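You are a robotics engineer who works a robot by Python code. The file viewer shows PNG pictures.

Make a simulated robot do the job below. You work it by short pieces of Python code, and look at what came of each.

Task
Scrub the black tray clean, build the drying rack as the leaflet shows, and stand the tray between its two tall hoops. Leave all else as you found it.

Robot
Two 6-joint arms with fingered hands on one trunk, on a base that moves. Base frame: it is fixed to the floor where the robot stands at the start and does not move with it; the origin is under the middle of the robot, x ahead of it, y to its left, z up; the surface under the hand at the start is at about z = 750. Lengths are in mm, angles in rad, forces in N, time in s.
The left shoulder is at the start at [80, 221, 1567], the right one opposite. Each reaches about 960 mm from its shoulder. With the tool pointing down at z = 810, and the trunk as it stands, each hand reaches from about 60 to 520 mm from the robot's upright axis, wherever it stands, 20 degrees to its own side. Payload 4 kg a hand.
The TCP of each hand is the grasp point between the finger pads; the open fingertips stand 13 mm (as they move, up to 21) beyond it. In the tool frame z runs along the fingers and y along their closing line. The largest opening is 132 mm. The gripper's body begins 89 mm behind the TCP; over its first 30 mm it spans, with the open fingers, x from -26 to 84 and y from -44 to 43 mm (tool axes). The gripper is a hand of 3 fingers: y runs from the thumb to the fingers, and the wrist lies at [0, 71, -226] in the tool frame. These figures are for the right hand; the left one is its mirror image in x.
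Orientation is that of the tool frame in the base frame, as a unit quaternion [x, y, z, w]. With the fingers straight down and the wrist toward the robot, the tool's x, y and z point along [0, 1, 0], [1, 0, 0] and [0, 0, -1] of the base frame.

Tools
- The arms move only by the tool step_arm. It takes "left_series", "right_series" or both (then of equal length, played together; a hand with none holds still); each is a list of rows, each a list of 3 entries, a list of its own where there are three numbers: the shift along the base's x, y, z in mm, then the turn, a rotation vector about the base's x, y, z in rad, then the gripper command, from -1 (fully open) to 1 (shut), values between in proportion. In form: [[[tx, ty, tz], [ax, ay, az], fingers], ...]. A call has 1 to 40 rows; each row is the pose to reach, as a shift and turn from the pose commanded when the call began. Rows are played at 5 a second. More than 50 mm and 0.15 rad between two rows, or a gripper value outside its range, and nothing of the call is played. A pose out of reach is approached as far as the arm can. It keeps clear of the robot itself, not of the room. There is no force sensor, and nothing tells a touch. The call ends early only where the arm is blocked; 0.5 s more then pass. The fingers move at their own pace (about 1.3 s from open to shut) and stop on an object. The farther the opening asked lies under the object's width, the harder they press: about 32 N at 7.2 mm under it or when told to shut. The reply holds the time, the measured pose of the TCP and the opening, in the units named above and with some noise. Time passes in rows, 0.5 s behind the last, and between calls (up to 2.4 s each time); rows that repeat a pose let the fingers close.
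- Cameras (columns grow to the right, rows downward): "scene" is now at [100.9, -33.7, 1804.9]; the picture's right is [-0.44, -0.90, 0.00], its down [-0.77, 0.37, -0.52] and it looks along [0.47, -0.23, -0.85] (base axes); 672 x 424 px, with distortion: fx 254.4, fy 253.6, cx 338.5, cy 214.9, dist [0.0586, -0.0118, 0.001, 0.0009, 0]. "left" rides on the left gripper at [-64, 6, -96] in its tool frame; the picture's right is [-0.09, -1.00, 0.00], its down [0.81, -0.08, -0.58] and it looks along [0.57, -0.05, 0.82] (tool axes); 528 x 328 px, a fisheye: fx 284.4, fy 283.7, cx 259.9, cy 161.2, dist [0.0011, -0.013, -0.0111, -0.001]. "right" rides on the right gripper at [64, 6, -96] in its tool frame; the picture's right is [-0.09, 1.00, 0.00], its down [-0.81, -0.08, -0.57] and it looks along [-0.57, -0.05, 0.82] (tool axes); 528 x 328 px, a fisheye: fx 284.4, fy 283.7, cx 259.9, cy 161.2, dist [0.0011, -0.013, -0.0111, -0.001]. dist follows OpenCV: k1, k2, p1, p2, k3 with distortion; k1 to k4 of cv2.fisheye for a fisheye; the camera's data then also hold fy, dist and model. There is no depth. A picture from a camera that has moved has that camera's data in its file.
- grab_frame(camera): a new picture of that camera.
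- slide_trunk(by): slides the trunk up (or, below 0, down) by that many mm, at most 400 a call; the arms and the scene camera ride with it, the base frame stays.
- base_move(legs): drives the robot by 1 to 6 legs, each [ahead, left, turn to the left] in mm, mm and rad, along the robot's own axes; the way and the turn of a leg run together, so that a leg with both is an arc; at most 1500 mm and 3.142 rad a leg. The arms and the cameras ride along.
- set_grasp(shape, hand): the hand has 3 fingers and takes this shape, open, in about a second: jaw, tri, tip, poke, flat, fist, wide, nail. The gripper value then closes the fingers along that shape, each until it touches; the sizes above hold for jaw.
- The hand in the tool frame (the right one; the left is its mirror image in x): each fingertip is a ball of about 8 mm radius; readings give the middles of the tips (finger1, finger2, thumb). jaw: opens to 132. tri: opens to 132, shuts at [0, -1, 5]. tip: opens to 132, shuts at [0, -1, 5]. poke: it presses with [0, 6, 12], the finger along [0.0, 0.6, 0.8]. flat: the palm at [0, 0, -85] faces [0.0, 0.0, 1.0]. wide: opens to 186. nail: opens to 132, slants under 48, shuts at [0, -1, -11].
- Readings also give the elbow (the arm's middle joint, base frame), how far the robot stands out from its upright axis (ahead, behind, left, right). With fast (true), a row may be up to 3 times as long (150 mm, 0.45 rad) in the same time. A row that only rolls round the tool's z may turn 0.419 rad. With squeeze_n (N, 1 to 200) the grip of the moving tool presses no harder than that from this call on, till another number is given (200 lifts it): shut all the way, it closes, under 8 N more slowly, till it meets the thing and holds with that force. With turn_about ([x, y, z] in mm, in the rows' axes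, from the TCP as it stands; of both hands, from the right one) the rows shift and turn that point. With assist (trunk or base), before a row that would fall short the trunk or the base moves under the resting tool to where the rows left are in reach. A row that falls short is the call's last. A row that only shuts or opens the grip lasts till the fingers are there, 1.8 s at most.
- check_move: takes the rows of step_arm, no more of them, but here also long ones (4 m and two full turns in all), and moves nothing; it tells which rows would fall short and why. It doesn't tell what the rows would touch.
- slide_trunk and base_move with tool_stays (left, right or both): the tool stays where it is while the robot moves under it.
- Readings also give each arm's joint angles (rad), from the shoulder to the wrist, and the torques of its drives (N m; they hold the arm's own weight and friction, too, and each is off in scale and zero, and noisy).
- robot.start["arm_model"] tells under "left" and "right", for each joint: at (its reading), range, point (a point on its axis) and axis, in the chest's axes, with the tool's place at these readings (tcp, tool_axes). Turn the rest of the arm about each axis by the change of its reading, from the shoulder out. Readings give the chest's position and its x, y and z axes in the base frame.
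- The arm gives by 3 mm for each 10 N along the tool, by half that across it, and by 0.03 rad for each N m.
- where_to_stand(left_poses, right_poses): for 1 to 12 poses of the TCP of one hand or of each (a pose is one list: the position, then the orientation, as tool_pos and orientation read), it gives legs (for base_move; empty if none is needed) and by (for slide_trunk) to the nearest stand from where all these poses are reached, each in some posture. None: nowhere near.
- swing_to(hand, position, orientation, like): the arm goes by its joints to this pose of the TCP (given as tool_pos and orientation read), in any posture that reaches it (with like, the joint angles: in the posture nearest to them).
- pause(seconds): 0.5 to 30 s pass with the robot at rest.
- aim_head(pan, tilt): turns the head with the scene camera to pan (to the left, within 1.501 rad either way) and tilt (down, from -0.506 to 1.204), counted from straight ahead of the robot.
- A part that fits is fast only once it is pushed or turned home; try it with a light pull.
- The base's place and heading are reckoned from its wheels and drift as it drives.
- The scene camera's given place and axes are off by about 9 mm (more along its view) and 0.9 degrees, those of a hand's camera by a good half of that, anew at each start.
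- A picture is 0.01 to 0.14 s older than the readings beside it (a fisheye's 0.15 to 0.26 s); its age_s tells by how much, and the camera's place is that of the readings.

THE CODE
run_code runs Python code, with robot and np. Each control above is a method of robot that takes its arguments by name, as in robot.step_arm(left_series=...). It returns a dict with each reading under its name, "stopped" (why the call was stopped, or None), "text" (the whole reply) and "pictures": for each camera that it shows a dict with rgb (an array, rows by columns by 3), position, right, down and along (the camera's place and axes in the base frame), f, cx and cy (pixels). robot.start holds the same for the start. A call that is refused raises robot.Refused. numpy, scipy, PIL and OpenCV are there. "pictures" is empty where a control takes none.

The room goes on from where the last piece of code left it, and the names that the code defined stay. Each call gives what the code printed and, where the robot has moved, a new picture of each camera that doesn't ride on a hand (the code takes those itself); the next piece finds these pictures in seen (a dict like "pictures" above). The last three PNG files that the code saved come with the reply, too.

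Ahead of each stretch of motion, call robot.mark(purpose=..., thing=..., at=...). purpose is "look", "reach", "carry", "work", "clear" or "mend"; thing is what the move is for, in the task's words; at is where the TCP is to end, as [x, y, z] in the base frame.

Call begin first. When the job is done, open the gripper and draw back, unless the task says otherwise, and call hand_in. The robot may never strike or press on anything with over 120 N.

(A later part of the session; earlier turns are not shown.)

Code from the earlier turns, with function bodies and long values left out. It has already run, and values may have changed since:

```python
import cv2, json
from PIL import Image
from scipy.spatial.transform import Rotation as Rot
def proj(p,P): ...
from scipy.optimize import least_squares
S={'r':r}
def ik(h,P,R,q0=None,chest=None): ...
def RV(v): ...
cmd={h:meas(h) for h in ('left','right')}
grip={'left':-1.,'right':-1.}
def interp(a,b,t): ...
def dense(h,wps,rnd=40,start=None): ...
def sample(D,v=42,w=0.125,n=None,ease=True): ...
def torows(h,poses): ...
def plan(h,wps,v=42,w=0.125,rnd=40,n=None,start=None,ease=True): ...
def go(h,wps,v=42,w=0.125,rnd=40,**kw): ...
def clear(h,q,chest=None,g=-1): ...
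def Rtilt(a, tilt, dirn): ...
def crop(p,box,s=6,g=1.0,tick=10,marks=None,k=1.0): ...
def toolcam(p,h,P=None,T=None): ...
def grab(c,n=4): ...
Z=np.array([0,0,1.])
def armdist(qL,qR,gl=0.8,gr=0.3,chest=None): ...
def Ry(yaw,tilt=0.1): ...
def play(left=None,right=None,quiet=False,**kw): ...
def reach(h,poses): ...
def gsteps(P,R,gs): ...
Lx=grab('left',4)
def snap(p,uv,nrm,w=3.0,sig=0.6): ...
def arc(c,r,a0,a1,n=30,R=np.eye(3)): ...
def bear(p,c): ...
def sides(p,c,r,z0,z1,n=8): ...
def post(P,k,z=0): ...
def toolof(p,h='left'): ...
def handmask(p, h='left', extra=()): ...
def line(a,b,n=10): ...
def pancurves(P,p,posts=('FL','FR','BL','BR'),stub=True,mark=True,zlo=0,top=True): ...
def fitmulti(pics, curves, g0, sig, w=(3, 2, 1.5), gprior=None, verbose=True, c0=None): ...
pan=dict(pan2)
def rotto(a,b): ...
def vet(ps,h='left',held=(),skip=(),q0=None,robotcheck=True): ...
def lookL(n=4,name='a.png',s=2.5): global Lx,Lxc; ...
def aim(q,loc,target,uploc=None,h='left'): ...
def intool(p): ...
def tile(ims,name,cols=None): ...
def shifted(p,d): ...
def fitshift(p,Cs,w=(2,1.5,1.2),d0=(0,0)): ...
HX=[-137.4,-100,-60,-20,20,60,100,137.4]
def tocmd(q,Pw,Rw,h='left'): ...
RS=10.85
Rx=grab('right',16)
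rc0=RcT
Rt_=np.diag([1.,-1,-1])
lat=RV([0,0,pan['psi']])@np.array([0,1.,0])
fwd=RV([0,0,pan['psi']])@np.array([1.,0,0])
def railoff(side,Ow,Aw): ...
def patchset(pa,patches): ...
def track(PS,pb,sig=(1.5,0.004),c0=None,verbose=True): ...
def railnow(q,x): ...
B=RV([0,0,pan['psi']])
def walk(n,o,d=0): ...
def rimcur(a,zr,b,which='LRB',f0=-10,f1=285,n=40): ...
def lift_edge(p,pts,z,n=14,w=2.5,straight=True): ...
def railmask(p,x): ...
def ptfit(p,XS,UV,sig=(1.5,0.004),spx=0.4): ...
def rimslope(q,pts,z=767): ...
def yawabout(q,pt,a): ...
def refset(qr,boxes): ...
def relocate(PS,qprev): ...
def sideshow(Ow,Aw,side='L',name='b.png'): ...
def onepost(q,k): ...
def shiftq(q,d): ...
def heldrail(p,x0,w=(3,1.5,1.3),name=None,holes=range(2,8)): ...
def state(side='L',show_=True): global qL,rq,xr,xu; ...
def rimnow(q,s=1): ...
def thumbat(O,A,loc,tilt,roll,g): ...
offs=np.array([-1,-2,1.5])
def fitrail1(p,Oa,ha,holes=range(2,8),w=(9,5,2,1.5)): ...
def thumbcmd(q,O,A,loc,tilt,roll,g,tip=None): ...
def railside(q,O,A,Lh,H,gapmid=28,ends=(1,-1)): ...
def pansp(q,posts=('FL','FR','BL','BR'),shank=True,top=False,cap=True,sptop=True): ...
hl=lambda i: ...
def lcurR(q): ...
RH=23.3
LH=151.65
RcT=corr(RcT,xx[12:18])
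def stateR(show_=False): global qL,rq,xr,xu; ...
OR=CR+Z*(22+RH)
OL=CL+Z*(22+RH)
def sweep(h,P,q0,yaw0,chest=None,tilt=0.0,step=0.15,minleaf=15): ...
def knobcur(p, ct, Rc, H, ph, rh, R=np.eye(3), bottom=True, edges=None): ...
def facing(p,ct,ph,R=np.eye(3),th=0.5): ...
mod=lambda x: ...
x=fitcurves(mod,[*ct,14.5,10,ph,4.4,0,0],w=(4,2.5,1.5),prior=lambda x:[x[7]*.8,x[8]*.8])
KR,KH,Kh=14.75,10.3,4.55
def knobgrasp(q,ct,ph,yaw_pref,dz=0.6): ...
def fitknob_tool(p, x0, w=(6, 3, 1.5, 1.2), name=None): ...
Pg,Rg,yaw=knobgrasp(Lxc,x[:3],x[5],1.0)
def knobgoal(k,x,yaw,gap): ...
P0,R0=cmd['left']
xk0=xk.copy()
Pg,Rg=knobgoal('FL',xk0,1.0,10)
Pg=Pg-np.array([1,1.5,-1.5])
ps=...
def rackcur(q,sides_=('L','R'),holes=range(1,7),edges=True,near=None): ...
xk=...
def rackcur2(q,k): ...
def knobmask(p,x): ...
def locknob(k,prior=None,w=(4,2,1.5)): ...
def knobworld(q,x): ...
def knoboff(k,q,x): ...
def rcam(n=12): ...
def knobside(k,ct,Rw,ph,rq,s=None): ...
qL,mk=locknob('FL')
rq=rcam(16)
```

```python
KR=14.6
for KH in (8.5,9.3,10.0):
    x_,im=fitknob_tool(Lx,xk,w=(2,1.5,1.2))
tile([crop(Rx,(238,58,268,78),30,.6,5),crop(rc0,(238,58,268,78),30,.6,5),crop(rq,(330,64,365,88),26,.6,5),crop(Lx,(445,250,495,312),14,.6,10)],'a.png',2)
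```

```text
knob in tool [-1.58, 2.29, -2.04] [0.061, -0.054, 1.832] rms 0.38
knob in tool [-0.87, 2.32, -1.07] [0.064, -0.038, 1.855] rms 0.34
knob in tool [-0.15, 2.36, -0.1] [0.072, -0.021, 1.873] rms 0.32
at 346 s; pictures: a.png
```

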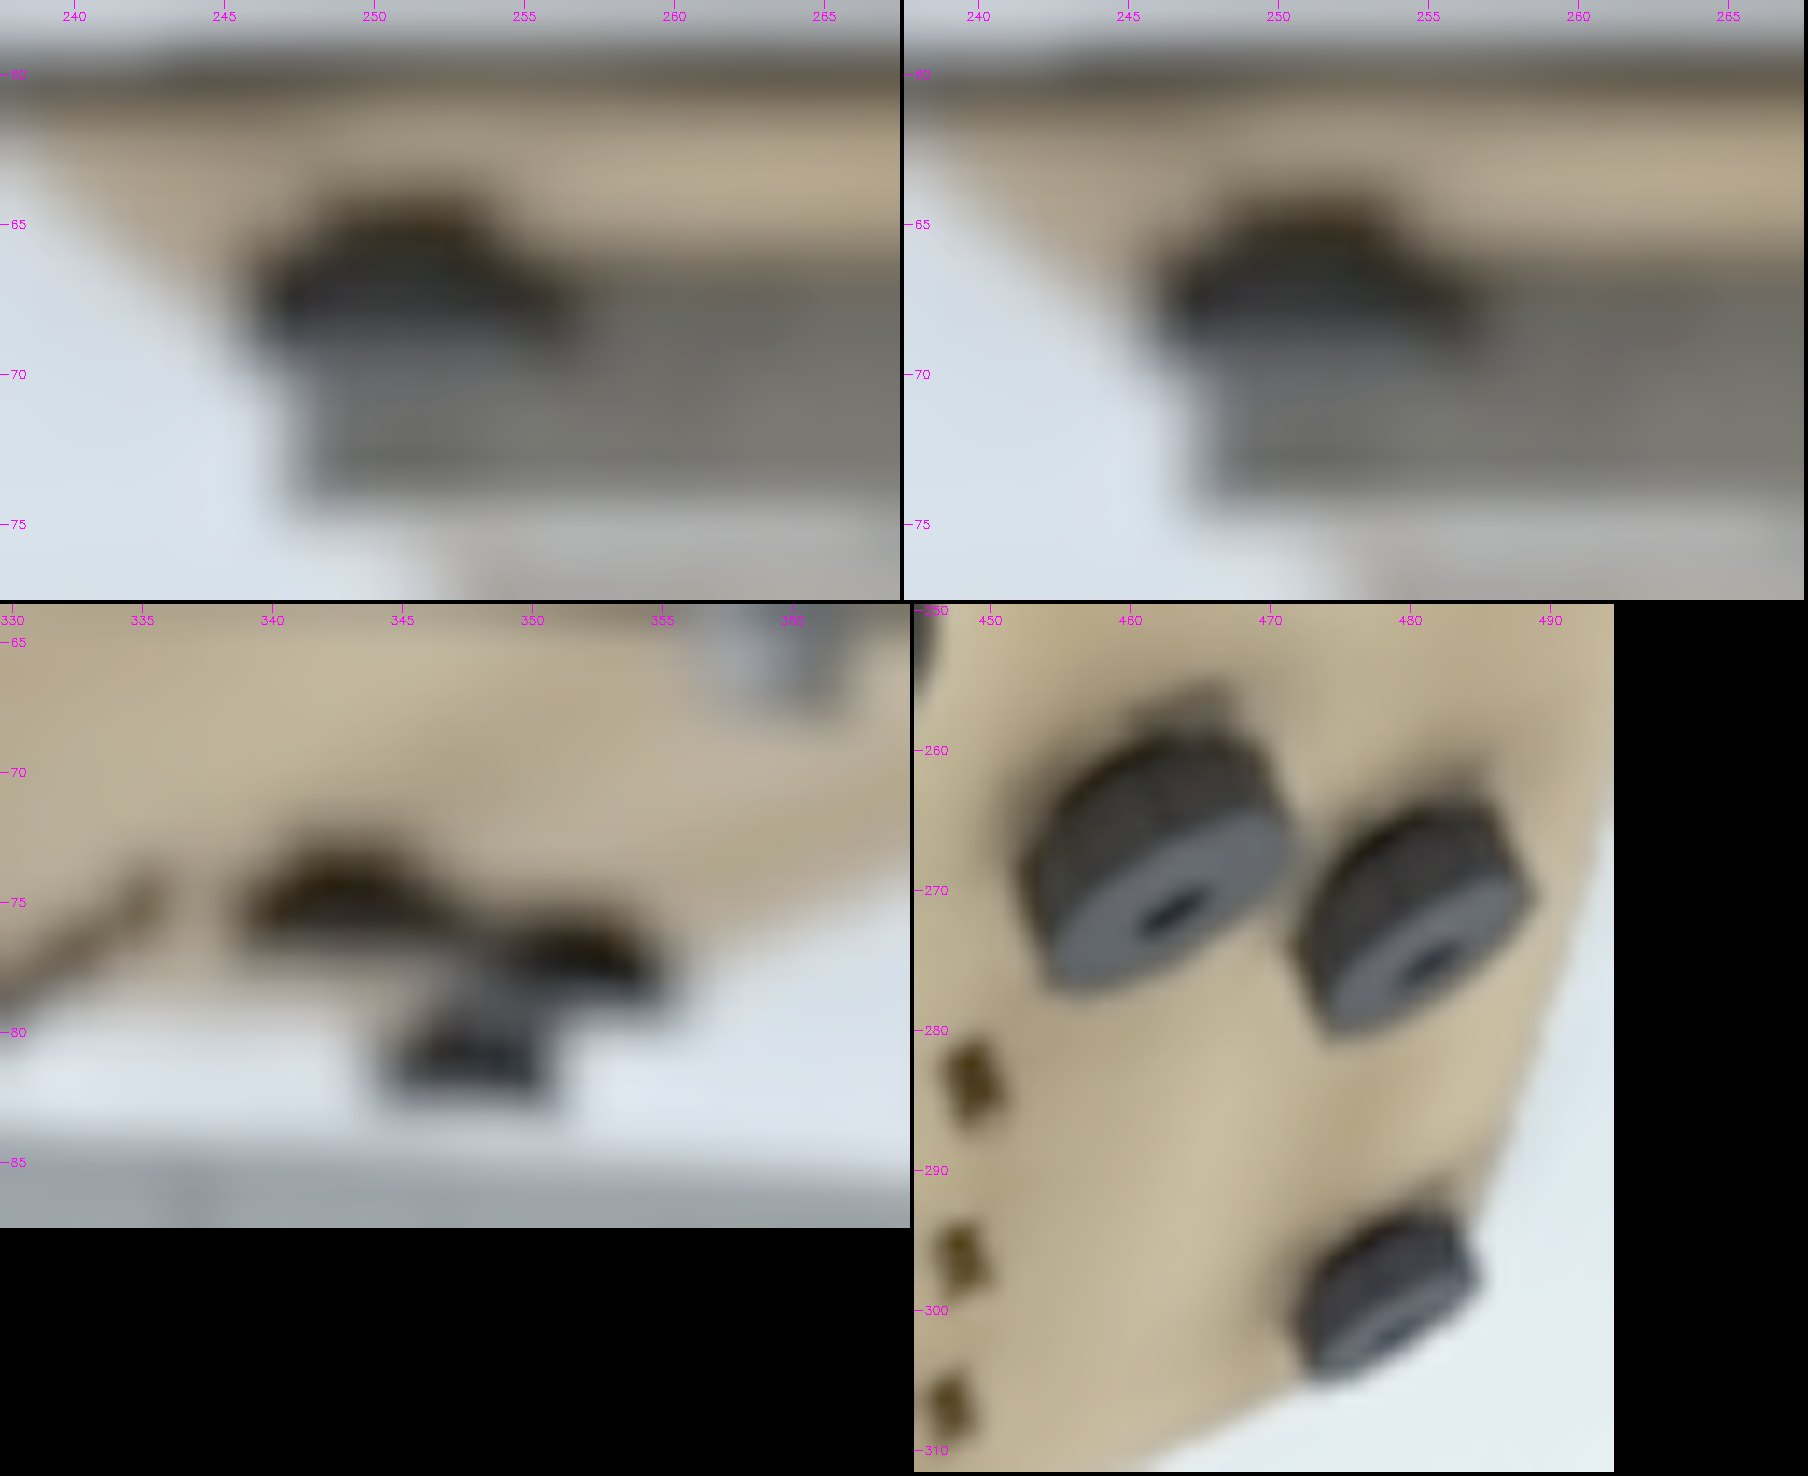

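```python
KH=10.0; KT=13.6; xk,im=fitknob_tool(Lx,xk,w=(2,1.5,1.2))
def knoboff(k,q,x):
    ct,Rw=knobworld(q,x); o=B.T@(ct-Rw[:,2]*KT-post(pan,k,pan['h'])); print('knob bottom - post top (fwd,left,up)',np.round(o,2),'up',np.round(B.T@Rw[:,2],3).tolist()); return o
def alongray(q,k,dz):
    d=q['position']-post(pan,k,45); return shiftq(q,d/d[2]*dz)
def knobaim(k,q,x,gap,d=(0,0)):
    up=RV([x[3],x[4],0])@np.array([0,0,-1.]); return aim(q,x[:3]-up*KT,post(pan,k,pan['h']+gap)+B@np.array([d[0],d[1],0]),up)
qL=alongray(qL,'FL',1.0); knoboff('FL',qL,xk)
def kstate(k,dz=1.0,side=True,fitk=True):
    global qL,xk,rq
    qp=qL; lookL(12,name=None); P_,T_t=toolof(qp); p=toolcam(Lx,'left',P_+cmd['left'][0]-qp['cmd'][0],cmd['left'][1]@qp['cmd'][1].T@T_t)
    xk,im=fitknob_tool(Lx,xk,w=(4,2,1.5,1.2)); qL,mk=locknob(k,p); qL=alongray(qL,k,dz); o=knoboff(k,qL,xk); rq=rcam(12)
    u,v=proj(qL,post(pan,k,50))[0]
    tile([crop(qL,(u-125,v-115,u+115,v+95),4,.9,20,marks=mk),im]+knobside(k,*knobworld(qL,xk),xk[5],rq),'b.png',2); return o
Pg,Rg=knobaim('FL',qL,xk,2.5); print('step',B.T@(Pg-cmd['left'][0]),Rot.from_matrix(Rg@cmd['left'][1].T).as_rotvec())
play(left=plan('left',[(Pg,Rg)],v=5)); kstate('FL')
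```

```text
knob in tool [-0.15, 2.36, -0.1] [0.072, -0.021, 1.873] rms 0.32
knob bottom - post top (fwd,left,up) [ 1.31 -1.26  8.2 ] up [0.033, 0.008, 0.999]
step [-1.75  1.16 -5.75] [ 0.   -0.03  0.  ]
left t 347.7 pos [710.1 238.2 833.9] err [-0.11  1.93 -0.94] rot [0.005, -0.003, 0.005] gap 21.1 q [ 0.07 -0.3   0.    1.54 -0.24 -1.83 -0.36] tq [-0.54  1.35  0.64  4.54 -0.12 -0.3  -0.04]
cam-cmd [ 1.04  0.85 -1.95] [[-11.7, 19.0, 5.0], [12.7, 17.1, 5.3], [-0.1, -17.3, 3.1]] 21.1
knob in tool [-0.33, 2.34, -0.4] [0.057, -0.022, 1.852] rms 0.3
rms 0.54 n [130]
corr [-0.06  0.45 -0.56] [-0.0012, 0.0013, -0.0004]
knob bottom - post top (fwd,left,up) [-0.4  -0.47  3.12] up [-0.013, 0.008, 1.0]
at 348 s; pictures: scene, b.png
```

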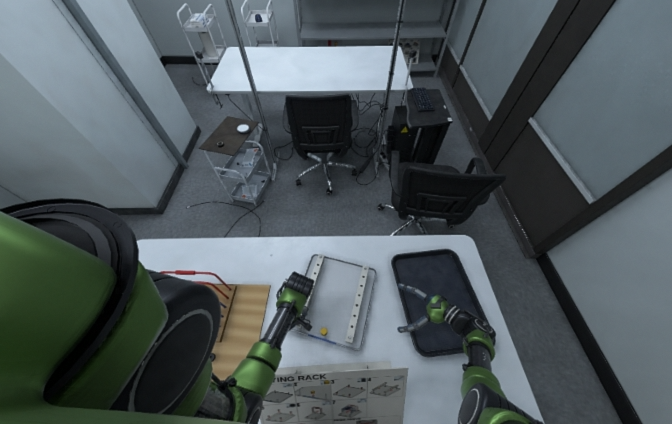

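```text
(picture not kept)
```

```python
P0,R0=cmd['left']; P1=P0+fwd*0.25+lat*0.45
robot.mark(purpose='work',thing='first knob onto front left post',at=[float(v) for v in P1-Z*15])
play(left=[(P1-Z*d,R0,0.8) for d in (1.5,3,4.5,6)]); kstate('FL')
```

```text
left t 348.8 pos [709.5 237.8 828.1] err [-1.04  1.14 -0.74] rot [0.005, -0.006, 0.002] gap 21.1 q [ 0.08 -0.3   0.    1.52 -0.24 -1.81 -0.36] tq [ 0.25  1.19  0.53  3.73 -0.31 -0.54 -0.05]
cam-cmd [ 0.56  3.67 -0.81] [[-11.7, 19.0, 5.0], [12.7, 17.1, 5.3], [-0.1, -17.3, 3.1]] 21.1
knob in tool [-0.12, 2.49, -0.2] [0.069, -0.01, 1.875] rms 0.29
rms 0.44 n [129]
corr [-0.92  0.69  0.2 ] [0.0013, -0.0075, 0.0002]
knob bottom - post top (fwd,left,up) [-0.6   0.58 -1.49] up [-0.013, -0.01, 1.0]
at 349 s; pictures: scene, b.png
```

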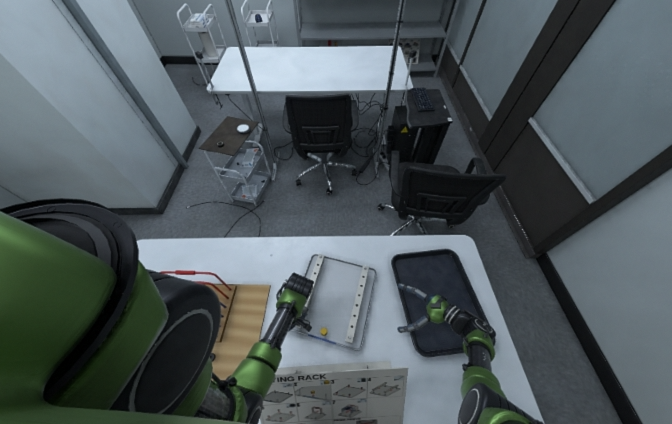

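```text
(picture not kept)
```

```python
def turnrows(a,dz,n=None,g=None,start=None,piv=None):
    P0,R0=start or cmd['left']; g=grip['left'] if g is None else g
    up=RV([xk[3],xk[4],0])@np.array([0,0,-1.]); pv=P0+R0@(xk[:3]-up*5 if piv is None else piv); n=n or int(np.ceil(abs(a)/0.145))
    return [(pv+RV(Z*a*t)@(P0-pv)+Z*dz*t,RV(Z*a*t)@R0,g) for t in np.arange(1,n+1)/n]
ps=turnrows(-2.3,-1.5)
if vet(ps,skip=('postFL','railL')):
    play(left=ps); kstate('FL')
```

```text
left rows 16 worst err 0.0 max jump 0.24 end [ 0.06 -0.52  0.    1.65 -0.48 -0.61 -2.34] min [-0.1  -0.52  0.    1.52 -0.7  -1.78 -2.34] max [ 0.06 -0.3   0.    1.65 -0.3  -0.61 -0.47]
  leaf 48 arms 288 {} every row is in reach
left t 352.6 pos [716.3 237.  826.9] err [ 1.36  1.28 -0.44] rot [-0.0, -0.004, 0.001] gap 19.9 q [ 0.08 -0.52  0.    1.66 -0.47 -0.6  -2.36] tq [ 0.88 -3.52  0.57  3.62 -0.87 -0.57 -0.4 ]
cam-cmd [ 2.18  1.8  -0.35] [[-12.0, 18.2, 5.3], [12.3, 16.3, 4.2], [0.2, -17.3, 4.0]] 19.9
knob in tool [0.1, 1.12, 0.72] [0.022, 0.141, 1.895] rms 0.38
rms 0.65 n [206]
corr [-0.67 -1.92 -1.15] [0.013, 0.0007, 0.0056]
knob bottom - post top (fwd,left,up) [ 0.32 -1.57 -4.84] up [-0.022, 0.159, 0.987]
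at 353 s; pictures: scene, b.png
```

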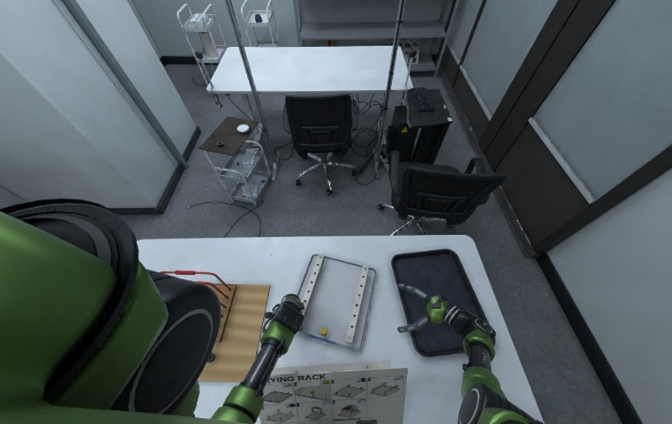

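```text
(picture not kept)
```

```python
P0,R0=cmd['left']; ct,Rw=knobworld(qL,xk); A=rotto(Rw[:,2],Z); A=RV(Rot.from_matrix(A).as_rotvec()*0.75)
pv=P0+R0@xk[:3]-Z*11   # about the post's tip inside the bore
P1=pv+A@(P0-pv)+lat*0.4; R1=A@R0
ps=[interp((P0,R0,0.8),(P1,R1,0.8),0.5),(P1,R1,0.8),(P1-Z*1.5,R1,0.8),(P1-Z*3,R1,0.8)]
print(B.T@(P1-P0)); 
if vet(ps,skip=('postFL','railL')): play(left=ps); kstate('FL')
```

```text
[ 0.19 -0.99 -0.03]
left rows 4 worst err 0.0 max jump 0.17 end [-0.14 -0.49  0.    1.62 -0.72 -0.76 -2.06] min [-0.14 -0.51  0.    1.62 -0.72 -0.77 -2.18] max [-0.04 -0.49  0.    1.65 -0.62 -0.69 -2.06]
  leaf 43 arms 296 {} every row is in reach
left t 353.8 pos [716.8 236.4 823.6] err [ 1.86  1.69 -0.71] rot [-0.006, -0.002, -0.002] gap 20.2 q [-0.11 -0.5   0.    1.62 -0.71 -0.73 -2.09] tq [-0.1  -2.55  0.55  3.26 -0.83 -0.76 -0.28]
cam-cmd [ 4.34  1.67 -1.25] [[-12.0, 18.2, 5.3], [11.9, 15.6, 4.9], [-0.2, -16.7, 3.6]] 20.2
knob in tool [-0.11, 1.39, 0.25] [0.032, 0.149, 1.874] rms 0.35
rms 0.61 n [157]
corr [ 0.97  0.03 -0.03] [-0.0054, 0.0018, -0.0122]
knob bottom - post top (fwd,left,up) [ 0.21 -1.15 -6.35] up [-0.017, 0.048, 0.999]
at 354 s; pictures: scene, b.png
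```

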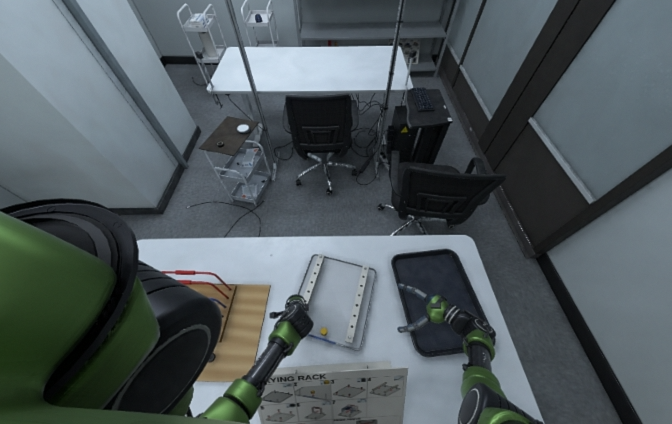

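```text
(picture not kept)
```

```python
P0,R0=cmd['left']; P1=P0+lat*0.3
play(left=[(P1-Z*1.5,R0,0.8),(P1-Z*3,R0,0.8)]); kstate('FL')
```

```text
left t 354.5 pos [716.4 236.9 822.5] err [1.4  1.89 1.19] rot [-0.006, -0.002, -0.005] gap 20.2 q [-0.11 -0.5   0.    1.62 -0.71 -0.73 -2.09] tq [ 0.61 -3.18  0.57  2.16 -0.69 -0.76 -0.32]
cam-cmd [2.47 0.94 1.08] [[-12.0, 18.2, 5.3], [11.9, 15.6, 4.9], [-0.2, -16.7, 3.6]] 20.2
knob in tool [0.26, 1.31, 0.37] [0.024, 0.141, 1.883] rms 0.41
rms 0.46 n [150]
corr [ 0.62 -0.84 -0.16] [-0.0005, 0.0006, -0.0001]
knob bottom - post top (fwd,left,up) [ 0.79 -1.44 -8.65] up [-0.006, 0.046, 0.999]
at 354 s; pictures: scene, b.png
```

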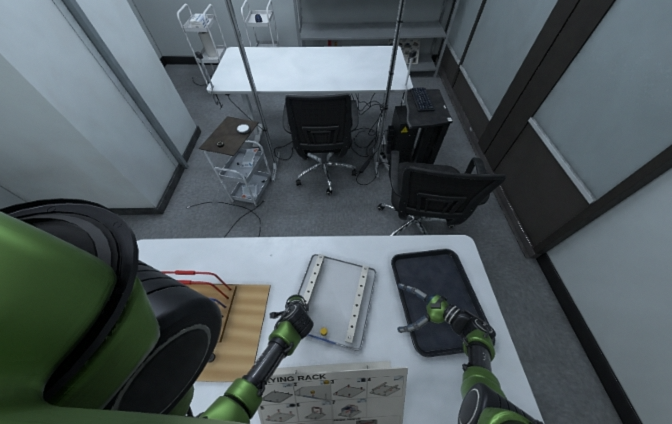

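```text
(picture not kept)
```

```python
import inspect
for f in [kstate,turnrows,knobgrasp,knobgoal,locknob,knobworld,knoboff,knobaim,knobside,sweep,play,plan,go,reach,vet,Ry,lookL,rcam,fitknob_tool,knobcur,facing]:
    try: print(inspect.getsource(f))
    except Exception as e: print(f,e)
print(cmd,grip)
```

```text
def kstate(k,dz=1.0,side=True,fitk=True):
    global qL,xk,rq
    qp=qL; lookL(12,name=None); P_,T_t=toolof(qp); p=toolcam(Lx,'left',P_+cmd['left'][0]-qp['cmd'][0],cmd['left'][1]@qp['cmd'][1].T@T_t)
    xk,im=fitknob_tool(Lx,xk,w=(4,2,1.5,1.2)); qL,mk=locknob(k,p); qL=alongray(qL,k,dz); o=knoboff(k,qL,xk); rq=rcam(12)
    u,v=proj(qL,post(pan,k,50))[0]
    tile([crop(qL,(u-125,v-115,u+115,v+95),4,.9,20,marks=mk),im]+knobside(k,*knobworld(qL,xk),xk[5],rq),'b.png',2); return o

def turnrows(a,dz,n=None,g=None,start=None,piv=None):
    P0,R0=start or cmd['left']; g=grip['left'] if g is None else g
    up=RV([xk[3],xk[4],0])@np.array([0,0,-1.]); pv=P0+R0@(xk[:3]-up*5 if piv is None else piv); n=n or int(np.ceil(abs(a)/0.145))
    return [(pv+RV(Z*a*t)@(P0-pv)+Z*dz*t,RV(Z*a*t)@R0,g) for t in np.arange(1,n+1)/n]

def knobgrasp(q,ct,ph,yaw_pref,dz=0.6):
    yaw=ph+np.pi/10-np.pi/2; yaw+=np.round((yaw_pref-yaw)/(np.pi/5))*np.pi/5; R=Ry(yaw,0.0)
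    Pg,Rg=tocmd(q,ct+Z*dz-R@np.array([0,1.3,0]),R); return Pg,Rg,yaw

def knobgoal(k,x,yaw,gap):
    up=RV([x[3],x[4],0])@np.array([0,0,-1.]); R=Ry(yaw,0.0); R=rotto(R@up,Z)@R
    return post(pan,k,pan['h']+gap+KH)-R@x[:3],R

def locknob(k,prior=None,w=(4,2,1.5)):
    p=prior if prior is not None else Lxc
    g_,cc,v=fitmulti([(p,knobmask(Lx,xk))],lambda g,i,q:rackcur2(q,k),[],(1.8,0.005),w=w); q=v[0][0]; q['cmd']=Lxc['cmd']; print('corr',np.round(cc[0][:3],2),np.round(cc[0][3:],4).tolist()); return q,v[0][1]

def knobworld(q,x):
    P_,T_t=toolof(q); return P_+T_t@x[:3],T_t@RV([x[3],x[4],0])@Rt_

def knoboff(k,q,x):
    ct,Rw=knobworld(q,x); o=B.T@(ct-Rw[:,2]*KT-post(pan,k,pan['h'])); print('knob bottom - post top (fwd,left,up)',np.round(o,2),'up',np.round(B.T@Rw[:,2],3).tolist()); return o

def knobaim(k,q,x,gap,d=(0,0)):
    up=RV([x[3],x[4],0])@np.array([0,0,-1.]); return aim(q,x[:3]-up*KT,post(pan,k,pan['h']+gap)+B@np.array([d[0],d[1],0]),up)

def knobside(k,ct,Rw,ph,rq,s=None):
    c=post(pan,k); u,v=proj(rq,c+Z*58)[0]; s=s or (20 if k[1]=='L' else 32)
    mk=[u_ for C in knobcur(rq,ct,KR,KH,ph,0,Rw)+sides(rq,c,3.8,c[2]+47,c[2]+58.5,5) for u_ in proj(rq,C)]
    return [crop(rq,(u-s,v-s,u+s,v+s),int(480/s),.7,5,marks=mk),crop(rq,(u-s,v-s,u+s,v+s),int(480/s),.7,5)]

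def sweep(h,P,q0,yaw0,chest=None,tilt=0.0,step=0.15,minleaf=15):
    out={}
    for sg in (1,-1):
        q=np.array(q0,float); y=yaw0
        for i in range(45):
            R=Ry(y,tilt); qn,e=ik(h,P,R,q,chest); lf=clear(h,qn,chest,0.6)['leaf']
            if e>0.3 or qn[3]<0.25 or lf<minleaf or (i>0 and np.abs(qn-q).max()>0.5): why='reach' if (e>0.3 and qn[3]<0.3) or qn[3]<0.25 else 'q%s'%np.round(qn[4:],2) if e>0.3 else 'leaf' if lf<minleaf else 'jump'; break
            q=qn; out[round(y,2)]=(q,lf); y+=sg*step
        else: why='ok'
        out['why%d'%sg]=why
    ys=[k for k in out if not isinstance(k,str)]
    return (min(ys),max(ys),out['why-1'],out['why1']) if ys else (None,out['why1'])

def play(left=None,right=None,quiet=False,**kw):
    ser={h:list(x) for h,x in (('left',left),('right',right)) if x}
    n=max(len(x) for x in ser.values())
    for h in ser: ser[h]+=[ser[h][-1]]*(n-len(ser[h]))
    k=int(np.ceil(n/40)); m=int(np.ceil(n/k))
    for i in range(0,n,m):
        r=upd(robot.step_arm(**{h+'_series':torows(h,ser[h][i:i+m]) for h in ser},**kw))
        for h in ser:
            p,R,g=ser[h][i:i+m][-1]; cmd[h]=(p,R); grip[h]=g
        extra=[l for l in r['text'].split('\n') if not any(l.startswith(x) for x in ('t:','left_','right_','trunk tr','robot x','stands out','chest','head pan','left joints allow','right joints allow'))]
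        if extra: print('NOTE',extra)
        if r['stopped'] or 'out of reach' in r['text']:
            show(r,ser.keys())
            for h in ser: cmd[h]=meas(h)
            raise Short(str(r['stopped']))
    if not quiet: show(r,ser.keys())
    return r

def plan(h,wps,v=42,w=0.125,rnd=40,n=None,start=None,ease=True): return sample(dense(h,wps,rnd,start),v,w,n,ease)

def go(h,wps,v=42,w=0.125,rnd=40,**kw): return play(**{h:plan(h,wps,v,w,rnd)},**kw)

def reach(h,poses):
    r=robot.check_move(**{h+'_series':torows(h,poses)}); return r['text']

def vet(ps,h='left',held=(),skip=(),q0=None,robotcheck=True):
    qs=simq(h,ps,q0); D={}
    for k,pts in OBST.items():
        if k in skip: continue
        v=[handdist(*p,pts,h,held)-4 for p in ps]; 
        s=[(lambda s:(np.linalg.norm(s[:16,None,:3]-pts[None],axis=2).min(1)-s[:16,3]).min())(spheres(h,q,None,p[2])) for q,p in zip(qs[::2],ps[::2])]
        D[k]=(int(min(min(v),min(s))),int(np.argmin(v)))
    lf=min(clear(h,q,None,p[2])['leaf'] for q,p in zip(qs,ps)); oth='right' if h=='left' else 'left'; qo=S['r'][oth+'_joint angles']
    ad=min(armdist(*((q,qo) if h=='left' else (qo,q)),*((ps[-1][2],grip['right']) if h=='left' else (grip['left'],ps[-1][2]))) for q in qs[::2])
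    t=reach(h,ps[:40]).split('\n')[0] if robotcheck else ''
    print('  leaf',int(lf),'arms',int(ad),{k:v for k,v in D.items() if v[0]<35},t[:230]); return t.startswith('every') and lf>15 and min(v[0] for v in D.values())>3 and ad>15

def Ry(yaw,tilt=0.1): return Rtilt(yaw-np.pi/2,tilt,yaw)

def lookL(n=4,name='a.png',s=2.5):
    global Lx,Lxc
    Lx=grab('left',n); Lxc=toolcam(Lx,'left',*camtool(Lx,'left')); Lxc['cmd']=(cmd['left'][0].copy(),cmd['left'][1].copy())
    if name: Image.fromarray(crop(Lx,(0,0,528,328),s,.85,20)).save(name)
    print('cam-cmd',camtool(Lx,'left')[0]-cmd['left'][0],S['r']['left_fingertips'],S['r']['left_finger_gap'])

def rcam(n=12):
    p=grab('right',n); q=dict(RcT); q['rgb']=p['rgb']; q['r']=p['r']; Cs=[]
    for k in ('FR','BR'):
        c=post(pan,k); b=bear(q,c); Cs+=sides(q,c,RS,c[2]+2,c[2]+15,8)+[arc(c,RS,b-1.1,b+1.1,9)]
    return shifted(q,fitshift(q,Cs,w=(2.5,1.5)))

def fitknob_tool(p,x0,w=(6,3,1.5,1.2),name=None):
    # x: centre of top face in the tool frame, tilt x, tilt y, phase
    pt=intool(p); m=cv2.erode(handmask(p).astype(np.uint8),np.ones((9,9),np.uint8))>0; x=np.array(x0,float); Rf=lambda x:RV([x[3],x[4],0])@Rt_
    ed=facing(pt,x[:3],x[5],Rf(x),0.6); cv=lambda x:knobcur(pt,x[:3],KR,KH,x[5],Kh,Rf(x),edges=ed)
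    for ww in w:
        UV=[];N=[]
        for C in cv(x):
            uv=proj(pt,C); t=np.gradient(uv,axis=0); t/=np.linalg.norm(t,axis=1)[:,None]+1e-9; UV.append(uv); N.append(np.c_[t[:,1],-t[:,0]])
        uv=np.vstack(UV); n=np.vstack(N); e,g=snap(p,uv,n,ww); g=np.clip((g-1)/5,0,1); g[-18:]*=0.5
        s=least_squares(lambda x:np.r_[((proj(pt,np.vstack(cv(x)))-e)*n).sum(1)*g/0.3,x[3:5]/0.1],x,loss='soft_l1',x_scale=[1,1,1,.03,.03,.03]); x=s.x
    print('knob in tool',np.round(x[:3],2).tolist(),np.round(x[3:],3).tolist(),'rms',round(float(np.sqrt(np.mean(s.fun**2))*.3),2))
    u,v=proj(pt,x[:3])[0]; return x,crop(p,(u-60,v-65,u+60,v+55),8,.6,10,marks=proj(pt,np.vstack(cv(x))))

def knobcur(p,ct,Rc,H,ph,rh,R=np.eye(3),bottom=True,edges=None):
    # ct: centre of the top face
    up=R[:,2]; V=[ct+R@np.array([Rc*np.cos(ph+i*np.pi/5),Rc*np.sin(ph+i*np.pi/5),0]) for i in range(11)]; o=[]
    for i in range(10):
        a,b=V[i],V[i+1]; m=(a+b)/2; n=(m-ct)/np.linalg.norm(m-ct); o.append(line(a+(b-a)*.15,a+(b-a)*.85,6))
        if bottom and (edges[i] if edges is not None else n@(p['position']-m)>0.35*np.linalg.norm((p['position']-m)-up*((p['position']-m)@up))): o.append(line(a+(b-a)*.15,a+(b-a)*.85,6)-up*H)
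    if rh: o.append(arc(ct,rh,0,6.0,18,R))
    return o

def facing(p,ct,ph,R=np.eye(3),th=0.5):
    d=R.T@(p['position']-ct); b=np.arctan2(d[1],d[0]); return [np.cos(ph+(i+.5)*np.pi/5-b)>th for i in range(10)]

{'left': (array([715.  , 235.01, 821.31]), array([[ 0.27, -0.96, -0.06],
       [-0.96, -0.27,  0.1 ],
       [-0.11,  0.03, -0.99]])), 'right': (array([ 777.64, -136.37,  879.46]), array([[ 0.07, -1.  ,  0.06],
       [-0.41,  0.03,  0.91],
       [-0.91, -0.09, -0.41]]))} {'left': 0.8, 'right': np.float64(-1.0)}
at 354 s; pictures: none, as the robot has not moved
```

```python
o=kstate('FL'); print(S['r']['text'])
```

```text
cam-cmd [2.47 0.94 1.08] [[-12.0, 18.2, 5.3], [11.9, 15.6, 4.9], [-0.2, -16.7, 3.6]] 20.2
knob in tool [0.35, 1.18, 0.3] [0.001, 0.123, 1.884] rms 0.43
Traceback (most recent call last):
  File "code250", line 12, in kstate
    xk,im=fitknob_tool(Lx,xk,w=(4,2,1.5,1.2)); qL,mk=locknob(k,p); qL=alongray(qL,k,dz); o=knoboff(k,qL,xk); rq=rcam(12)
                                                     ~~~~~~~^^^^^
  File "code248", line 11, in locknob
    g_,cc,v=fitmulti([(p,knobmask(Lx,xk))],lambda g,i,q:rackcur2(q,k),[],(1.8,0.005),w=w); q=v[0][0]; q['cmd']=Lxc['cmd']; print('corr',np.round(cc[0][:3],2),np.round(cc[0][3:],4).tolist()); return q,v[0][1]
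            ~~~~~~~~^^^^^^^^^^^^^^^^^^^^^^^^^^^^^^^^^^^^^^^^^^^^^^^^^^^^^^^^^^^^^^^^^^^^^
  File "code134", line 49, in fitmulti
    s=least_squares(f,x,loss='soft_l1',f_scale=1.0,x_scale='jac',max_nfev=25); x=s.x
  File "code134", line 45, in f
    r=[((proj(q,np.vstack(Cs)[ok])-e)*n).sum(1)*g/0.5 for (q,Cs),(ok,e,n,g) in zip(allc(x),obs)]
                ~~~~~~~~~~~~~^^^^
IndexError: boolean index did not match indexed array along axis 0; size of axis is 382 but size of corresponding boolean axis is 402
at 354 s; pictures: none, as the robot has not moved
```

```python
rq=rcam(12); c=post(pan,'FL'); u,v=proj(rq,c+Z*58)[0]
tile([crop(Lx,(130,60,400,300),3.5,.85,20),crop(rq,(u-24,v-22,u+24,v+22),19,.7,5)],'b.png',2)
```

```text
at 354 s; pictures: b.png
```

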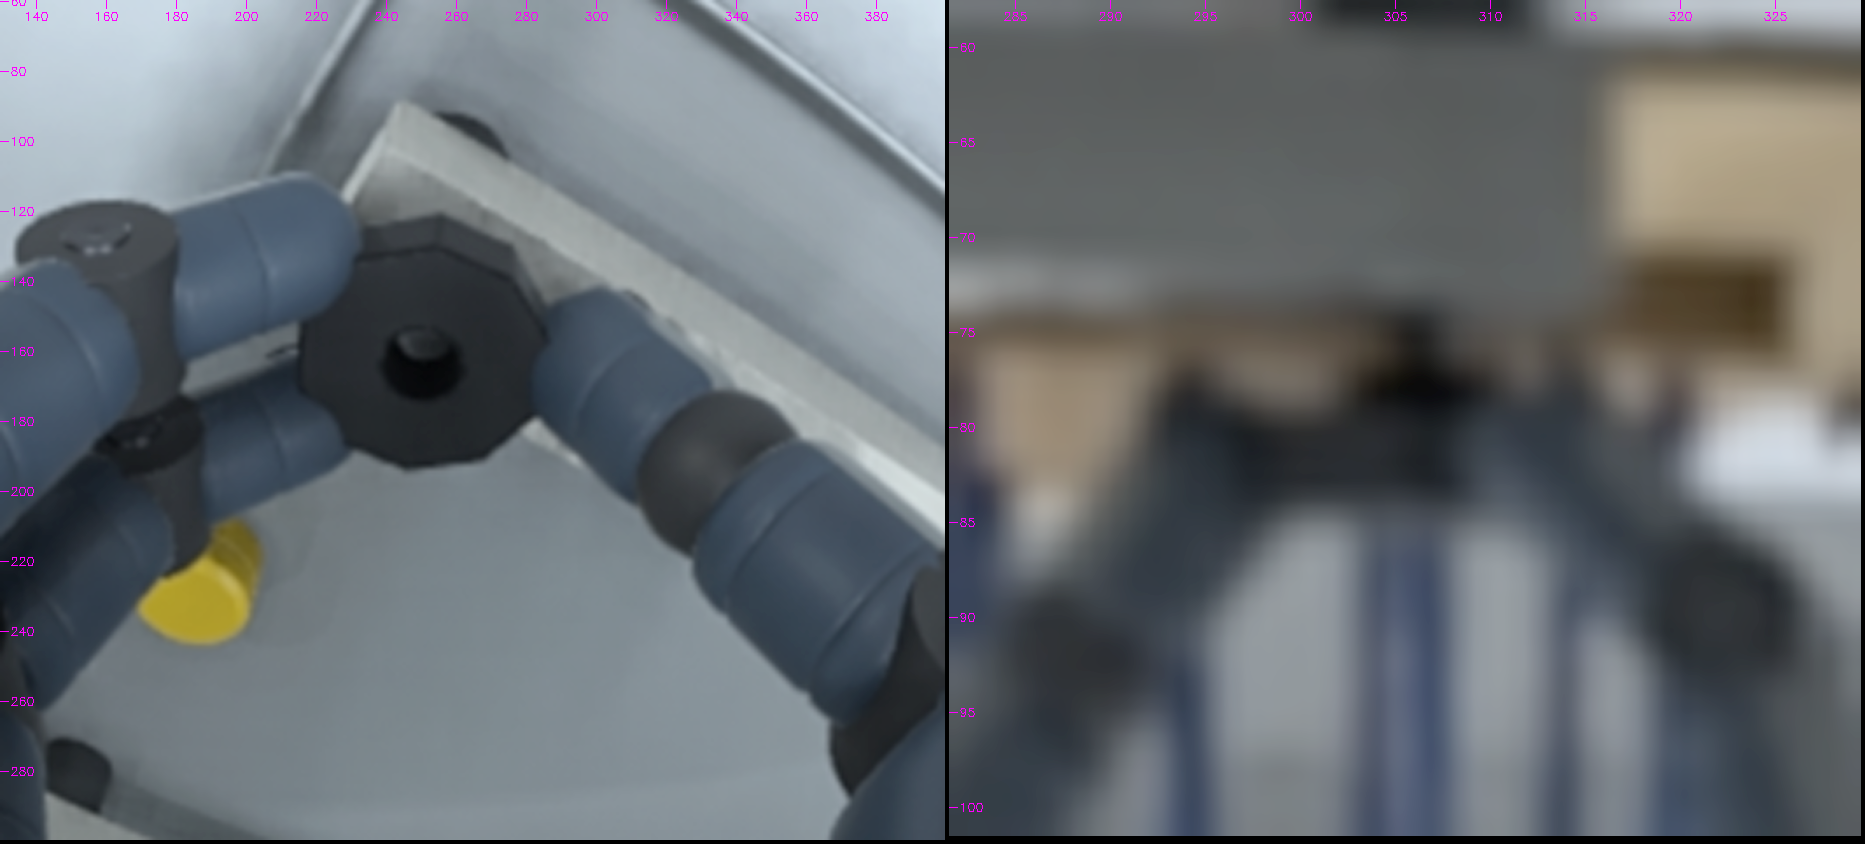

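```python
def rackcur3(q,k,ref):
    r=dict(q); r['position']=ref
    O=OL if k[1]=='L' else OR; loc=B.T@(ref-O); o=rackcur(r); c=post(pan,k); b=bear(q,c); sg=np.sign(loc[1])
    if abs(loc[1])>25: o.append(line(O+B@[-150,sg*12.95,-RH],O+B@[150,sg*12.95,-RH],60))
    o.append(arc(c,RS,b-0.6,b+0.6,10))
    return o+pancurves(pan,r,posts=(),stub=False)
def locknob(k,prior=None,w=(4,2,1.5)):
    p=prior if prior is not None else Lxc
    g_,cc,v=fitmulti([(p,knobmask(Lx,xk))],lambda g,i,q:rackcur3(q,k,p['position']),[],(1.8,0.005),w=w); q=v[0][0]; q['cmd']=Lxc['cmd']; print('corr',np.round(cc[0][:3],2),np.round(cc[0][3:],4).tolist()); return q,v[0][1]
o=kstate('FL'); print(S['r']['text']); print(OL,pan['h'],post(pan,'FL',pan['h']))
```

```text
cam-cmd [2.47 0.94 1.08] [[-12.0, 18.2, 5.3], [11.9, 15.6, 4.9], [-0.2, -16.7, 3.6]] 20.2
knob in tool [0.48, 1.27, 0.73] [0.043, 0.148, 1.887] rms 0.43
rms 0.66 n [147]
corr [ 1.9  -0.83 -1.03] [0.0006, 0.0028, -0.0009]
knob bottom - post top (fwd,left,up) [ 2.65 -1.58 -9.12] up [-0.023, 0.043, 0.999]
t: 354.5
left_tool_pos: [716.4, 236.9, 822.5]
left_orientation: [0.794, -0.605, -0.049, -0.02]
left_finger_gap: 20.2
left_shape: jaw
left_fingertips: [[-12.0, 18.2, 5.3], [11.9, 15.6, 4.9], [-0.2, -16.7, 3.6]]
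left_joint angles: [-0.108, -0.496, 0.0, 1.616, -0.71, -0.73, -2.089]
left_joint torques: [0.61, -3.18, 0.57, 2.16, -0.69, -0.76, -0.32]
left_elbow: [387.5, 302.4, 1231.1]
right_tool_pos: [776.9, -137.7, 879.3]
right_orientation: [0.602, -0.585, -0.35, -0.416]
right_finger_gap: 131.3
right_shape: jaw
right_fingertips: [[13.0, 73.5, 4.7], [-11.9, 74.2, 5.1], [0.7, -75.3, 4.0]]
right_joint angles: [0.262, 0.14, 0.0, 0.74, -1.606, 1.204, -1.002]
right_joint torques: [-1.31, 10.32, 0.33, 5.69, 0.73, 0.63, 0.09]
right_elbow: [487.4, -220.2, 1214.1]
left joints allow a turn about the tool's z of: [0.175, -4.887]
trunk travel left (down, up): [-832.0, 8.0]
robot x, y, heading: [388.4, 58.5, -0.263]
stands out: [511.0, 290.0, 326.0, 365.0]
chest position: [389.6, 57.8, 1579.9]
chest axes: [[0.9653, -0.2611, -0.0013], [0.2611, 0.9653, 0.0007], [0.0011, -0.001, 1.0]]
head pan, tilt: [0.353, 0.949]
[850.2  209.72 803.71] 58.5 [715.4  236.09 816.91]
at 354 s; pictures: b.png
```

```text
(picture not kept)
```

```python
P0,R0=cmd['left']; rq0=rq; L0=Lx
robot.mark(purpose='work',thing='knob',at=(P0-Z*4).tolist())
play(left=[(P0-Z*2,R0,0.8),(P0-Z*4,R0,0.8)])
o=kstate('FL'); print(S['r']['left_joint torques'])
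```

```text
left t 355.1 pos [715.7 237.  820.9] err [0.7  1.99 3.59] rot [-0.006, -0.002, -0.005] gap 20.9 q [-0.11 -0.49  0.    1.61 -0.71 -0.73 -2.09] tq [-0.04 -3.84  0.58  0.62 -0.2  -0.69 -0.21]
cam-cmd [3.45 0.64 4.22] [[-12.0, 18.2, 5.3], [11.5, 16.6, 4.1], [0.4, -16.0, 3.0]] 20.9
knob in tool [-0.06, 1.68, -0.99] [0.024, 0.132, 1.88] rms 0.34
rms 0.52 n [155]
corr [-1.69 -0.1   2.12] [-0.0001, -0.0025, 0.001]
knob bottom - post top (fwd,left,up) [ 0.36 -1.24 -8.2 ] up [-0.002, 0.037, 0.999]
[-0.04, -3.84, 0.58, 0.62, -0.2, -0.69, -0.21]
at 355 s; pictures: scene, b.png
```

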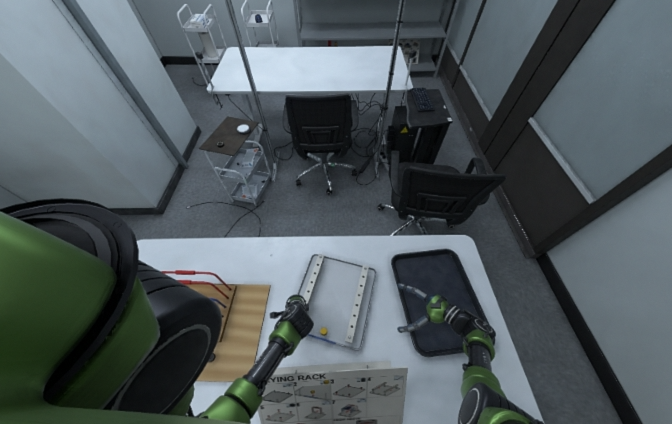

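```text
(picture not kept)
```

```python
ct,Rw=knobworld(qL,xk); print(ct,Rw, xk)
c=post(pan,'FL',pan['h']); q=np.array(S['r']['left_joint angles'])
for y in np.arange(-1.3,4.7,0.3):
    R=Ry(y,0.0); P=np.array([c[0],c[1],821.])-R@np.array([0,1.3,0]); q,e=ik('left',P,R,q); cl=clear('left',q,None,0.35)
    print(round(y,2),np.round(q,2),round(e,2),{k:int(v) for k,v in cl.items()},int(armdist(q,S['r']['right_joint angles'],0.35,-1)))
print([ (j['range']) for j in robot.start['arm_model']['left']['joints']] if 'joints' in robot.start['arm_model']['left'] else robot.start['arm_model']['left'])
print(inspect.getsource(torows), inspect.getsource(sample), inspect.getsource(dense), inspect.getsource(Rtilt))
```

```text
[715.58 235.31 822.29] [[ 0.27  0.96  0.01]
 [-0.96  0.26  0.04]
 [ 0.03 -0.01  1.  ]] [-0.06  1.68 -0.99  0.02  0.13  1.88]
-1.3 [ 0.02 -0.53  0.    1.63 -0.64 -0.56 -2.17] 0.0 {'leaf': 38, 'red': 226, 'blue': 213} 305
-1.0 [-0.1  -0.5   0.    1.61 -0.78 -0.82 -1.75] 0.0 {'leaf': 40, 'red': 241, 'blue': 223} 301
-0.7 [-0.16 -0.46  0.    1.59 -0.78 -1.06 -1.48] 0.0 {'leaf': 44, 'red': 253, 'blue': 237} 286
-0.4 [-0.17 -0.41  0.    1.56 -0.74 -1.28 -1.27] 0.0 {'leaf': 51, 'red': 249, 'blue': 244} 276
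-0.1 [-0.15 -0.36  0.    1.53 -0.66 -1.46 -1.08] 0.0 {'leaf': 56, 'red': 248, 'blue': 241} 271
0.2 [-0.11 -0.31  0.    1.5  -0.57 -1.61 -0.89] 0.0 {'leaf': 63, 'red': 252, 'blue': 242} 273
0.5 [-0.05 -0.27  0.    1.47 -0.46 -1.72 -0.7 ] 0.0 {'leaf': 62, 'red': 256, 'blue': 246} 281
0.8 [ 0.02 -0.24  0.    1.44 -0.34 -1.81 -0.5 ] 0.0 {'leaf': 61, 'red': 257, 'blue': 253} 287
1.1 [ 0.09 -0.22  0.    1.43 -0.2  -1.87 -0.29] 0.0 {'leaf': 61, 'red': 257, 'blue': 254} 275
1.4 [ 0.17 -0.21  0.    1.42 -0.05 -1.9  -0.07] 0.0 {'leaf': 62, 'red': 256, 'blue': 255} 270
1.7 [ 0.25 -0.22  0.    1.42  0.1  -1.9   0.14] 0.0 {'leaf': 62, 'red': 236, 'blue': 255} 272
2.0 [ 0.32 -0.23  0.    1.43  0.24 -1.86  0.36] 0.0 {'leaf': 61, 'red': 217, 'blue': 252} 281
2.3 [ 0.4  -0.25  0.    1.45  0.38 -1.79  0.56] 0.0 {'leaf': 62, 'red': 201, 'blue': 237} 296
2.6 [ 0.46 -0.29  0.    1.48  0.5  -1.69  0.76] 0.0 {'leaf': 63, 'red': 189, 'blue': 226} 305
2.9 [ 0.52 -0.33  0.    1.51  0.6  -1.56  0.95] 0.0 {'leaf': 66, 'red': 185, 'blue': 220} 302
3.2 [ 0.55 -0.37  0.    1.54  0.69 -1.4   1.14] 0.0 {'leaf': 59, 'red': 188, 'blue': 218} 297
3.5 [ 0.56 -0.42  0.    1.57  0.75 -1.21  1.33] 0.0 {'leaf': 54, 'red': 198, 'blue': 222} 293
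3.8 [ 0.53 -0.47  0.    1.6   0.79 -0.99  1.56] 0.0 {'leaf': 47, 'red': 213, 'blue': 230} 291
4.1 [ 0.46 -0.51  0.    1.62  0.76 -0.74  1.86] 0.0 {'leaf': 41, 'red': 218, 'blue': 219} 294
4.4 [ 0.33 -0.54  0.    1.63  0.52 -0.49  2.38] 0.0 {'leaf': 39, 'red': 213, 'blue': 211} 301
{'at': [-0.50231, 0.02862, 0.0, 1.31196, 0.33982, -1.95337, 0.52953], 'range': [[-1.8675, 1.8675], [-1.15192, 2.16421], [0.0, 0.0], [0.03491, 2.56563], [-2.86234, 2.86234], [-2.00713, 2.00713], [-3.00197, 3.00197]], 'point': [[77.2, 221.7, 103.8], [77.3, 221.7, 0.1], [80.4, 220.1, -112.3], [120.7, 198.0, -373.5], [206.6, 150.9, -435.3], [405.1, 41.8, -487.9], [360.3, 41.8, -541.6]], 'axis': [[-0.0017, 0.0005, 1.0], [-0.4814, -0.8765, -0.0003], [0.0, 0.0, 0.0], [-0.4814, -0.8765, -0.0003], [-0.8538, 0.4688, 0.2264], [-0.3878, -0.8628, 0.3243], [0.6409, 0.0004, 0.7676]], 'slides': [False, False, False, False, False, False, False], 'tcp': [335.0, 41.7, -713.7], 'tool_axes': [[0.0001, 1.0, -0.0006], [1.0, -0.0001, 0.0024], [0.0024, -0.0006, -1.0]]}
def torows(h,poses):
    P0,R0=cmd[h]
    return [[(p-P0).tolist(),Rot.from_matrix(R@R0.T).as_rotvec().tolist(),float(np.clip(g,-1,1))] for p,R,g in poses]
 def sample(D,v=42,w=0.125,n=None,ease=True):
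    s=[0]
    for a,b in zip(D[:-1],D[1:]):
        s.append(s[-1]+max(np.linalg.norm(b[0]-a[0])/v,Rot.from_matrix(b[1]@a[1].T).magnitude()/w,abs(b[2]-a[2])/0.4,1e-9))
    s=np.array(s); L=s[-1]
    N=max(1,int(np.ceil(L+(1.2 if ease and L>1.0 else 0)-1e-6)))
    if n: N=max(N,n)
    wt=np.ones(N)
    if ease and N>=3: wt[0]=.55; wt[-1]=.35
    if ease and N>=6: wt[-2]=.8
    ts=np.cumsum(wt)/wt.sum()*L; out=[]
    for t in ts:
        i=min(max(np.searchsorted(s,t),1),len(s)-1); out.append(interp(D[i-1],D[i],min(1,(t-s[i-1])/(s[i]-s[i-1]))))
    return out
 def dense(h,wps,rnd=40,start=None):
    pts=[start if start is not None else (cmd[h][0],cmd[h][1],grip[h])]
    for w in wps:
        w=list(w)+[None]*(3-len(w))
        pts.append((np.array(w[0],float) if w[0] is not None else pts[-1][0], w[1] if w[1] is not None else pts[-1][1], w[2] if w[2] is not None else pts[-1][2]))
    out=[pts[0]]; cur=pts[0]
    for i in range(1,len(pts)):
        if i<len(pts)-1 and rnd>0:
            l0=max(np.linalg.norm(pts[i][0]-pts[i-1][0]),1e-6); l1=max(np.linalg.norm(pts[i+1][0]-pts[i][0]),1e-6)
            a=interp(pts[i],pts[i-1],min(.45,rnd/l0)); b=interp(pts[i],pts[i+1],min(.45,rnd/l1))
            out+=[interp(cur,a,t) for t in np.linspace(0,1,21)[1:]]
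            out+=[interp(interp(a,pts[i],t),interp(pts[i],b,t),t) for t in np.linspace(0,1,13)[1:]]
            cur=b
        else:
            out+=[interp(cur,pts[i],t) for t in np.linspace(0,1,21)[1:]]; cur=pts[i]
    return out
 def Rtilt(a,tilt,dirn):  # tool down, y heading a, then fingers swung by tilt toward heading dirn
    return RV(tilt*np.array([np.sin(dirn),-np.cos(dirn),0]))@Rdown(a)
at 355 s; pictures: none, as the robot has not moved
```

```python
def yawof(R): return np.arctan2(R[1,1],R[0,1])+np.pi/2
def roll(a,step=0.3,start=None,g=None,ease=True):
    P0,R0=start or cmd['left']; g=grip['left'] if g is None else g
    n=max(1,int(np.ceil(abs(a)/step+(0.9 if ease and abs(a)>step else 0)))); wt=np.ones(n)
    if ease and n>=3: wt[0]=.6; wt[-1]=.5
    return [(P0,R0@RV(np.array([0,0,-a*t])),g) for t in np.cumsum(wt)/wt.sum()]
P0,R0=cmd['left']; print(yawof(R0),yawof(Ry(1.0,0)))
phw=np.arctan2(Rw[1,0],Rw[0,0])+xk[5]
y1=phw+np.pi/10-np.pi/2; y1+=np.round((4.3-y1)/(np.pi/5))*np.pi/5; print(y1)
Pc=np.array([c[0],c[1],823.0])+offs
y0=-1.1
ps=[(P0+Z*4,R0,0.8),(P0+Z*4.5,R0,0.35)]+plan('left',[(Pc,Ry(y0,0),0.35)],start=(P0+Z*4.5,R0,0.35),ease=False)
ps+=roll(y1-y0,start=ps[-1][:2],g=0.35)
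print(len(ps),Pc)
if vet(ps,skip=('postFL','railL')):
    robot.mark(purpose='reach',thing='knob',at=Pc.tolist()); play(left=ps); lookL(8)
```

```text
-1.2953837282755378 1.0
4.34823310132003
24 [714.4  234.09 824.5 ]
left rows 24 worst err 0.0 max jump 0.34 end [ 0.34 -0.54  0.    1.64  0.58 -0.53  2.28] min [-0.19 -0.54  0.    1.43 -0.79 -1.91 -2.08] max [ 0.56 -0.22  0.    1.64  0.79 -0.53  2.28]
  leaf 41 arms 269 {} left hand would fall short: row 15, 16, 17, 18, 19, 20, 21, 22, 23, 24 (row 15: joint 6 at its end (1 is at the shoulder); short by 1.0 mm and 2.618 rad; no clear posture reaches the last pose from here; it does with the base 100.
at 355 s; pictures: scene
```

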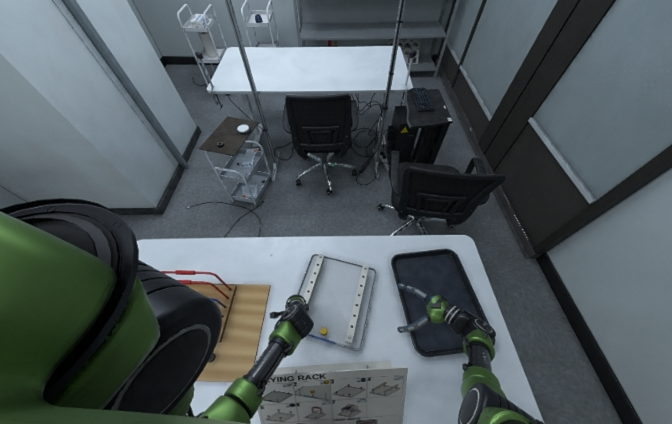

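```python
def torows(h,poses):
    P0,R0=cmd[h]; out=[]; prev=np.zeros(3)
    for p,R,g in poses:
        rv=Rot.from_matrix(R@R0.T).as_rotvec(); a=np.linalg.norm(rv)
        if a>1e-6:
            alt=rv*(a-2*np.pi)/a
            if np.linalg.norm(alt-prev)<np.linalg.norm(rv-prev): rv=alt
        prev=rv; out.append([(p-P0).tolist(),rv.tolist(),float(np.clip(g,-1,1))])
    return out
print(reach('left',ps)); print(np.round([r[1] for r in torows('left',ps)],2)[-8:])
```

```text
left hand would fall short: row 22, 23, 24 (row 22: the arm would meet the robot's body; short by 0.0 mm and 0.297 rad; no clear posture reaches the last pose from here; it does with the base 100.0 mm ahead and 0.0 to the left; it does with the tool turned by [-0.244, 0.087, 0.0] rad about the base axes; with assist the robot looks for a place from which the rows are in reach)
left fingertips at the last pose, as now bent (base frame): [[701.0, 254.0, 818.0], [694.0, 231.0, 819.0], [730.0, 230.0, 820.0]]
[[ 0.17 -0.15  3.78]
 [ 0.21 -0.14  4.07]
 [ 0.27 -0.13  4.35]
 [ 0.34 -0.1   4.63]
 [ 0.44 -0.07  4.91]
 [ 0.57 -0.01  5.18]
 [ 0.79  0.1   5.44]
 [ 0.97  0.2   5.55]]
at 355 s; pictures: scene
```

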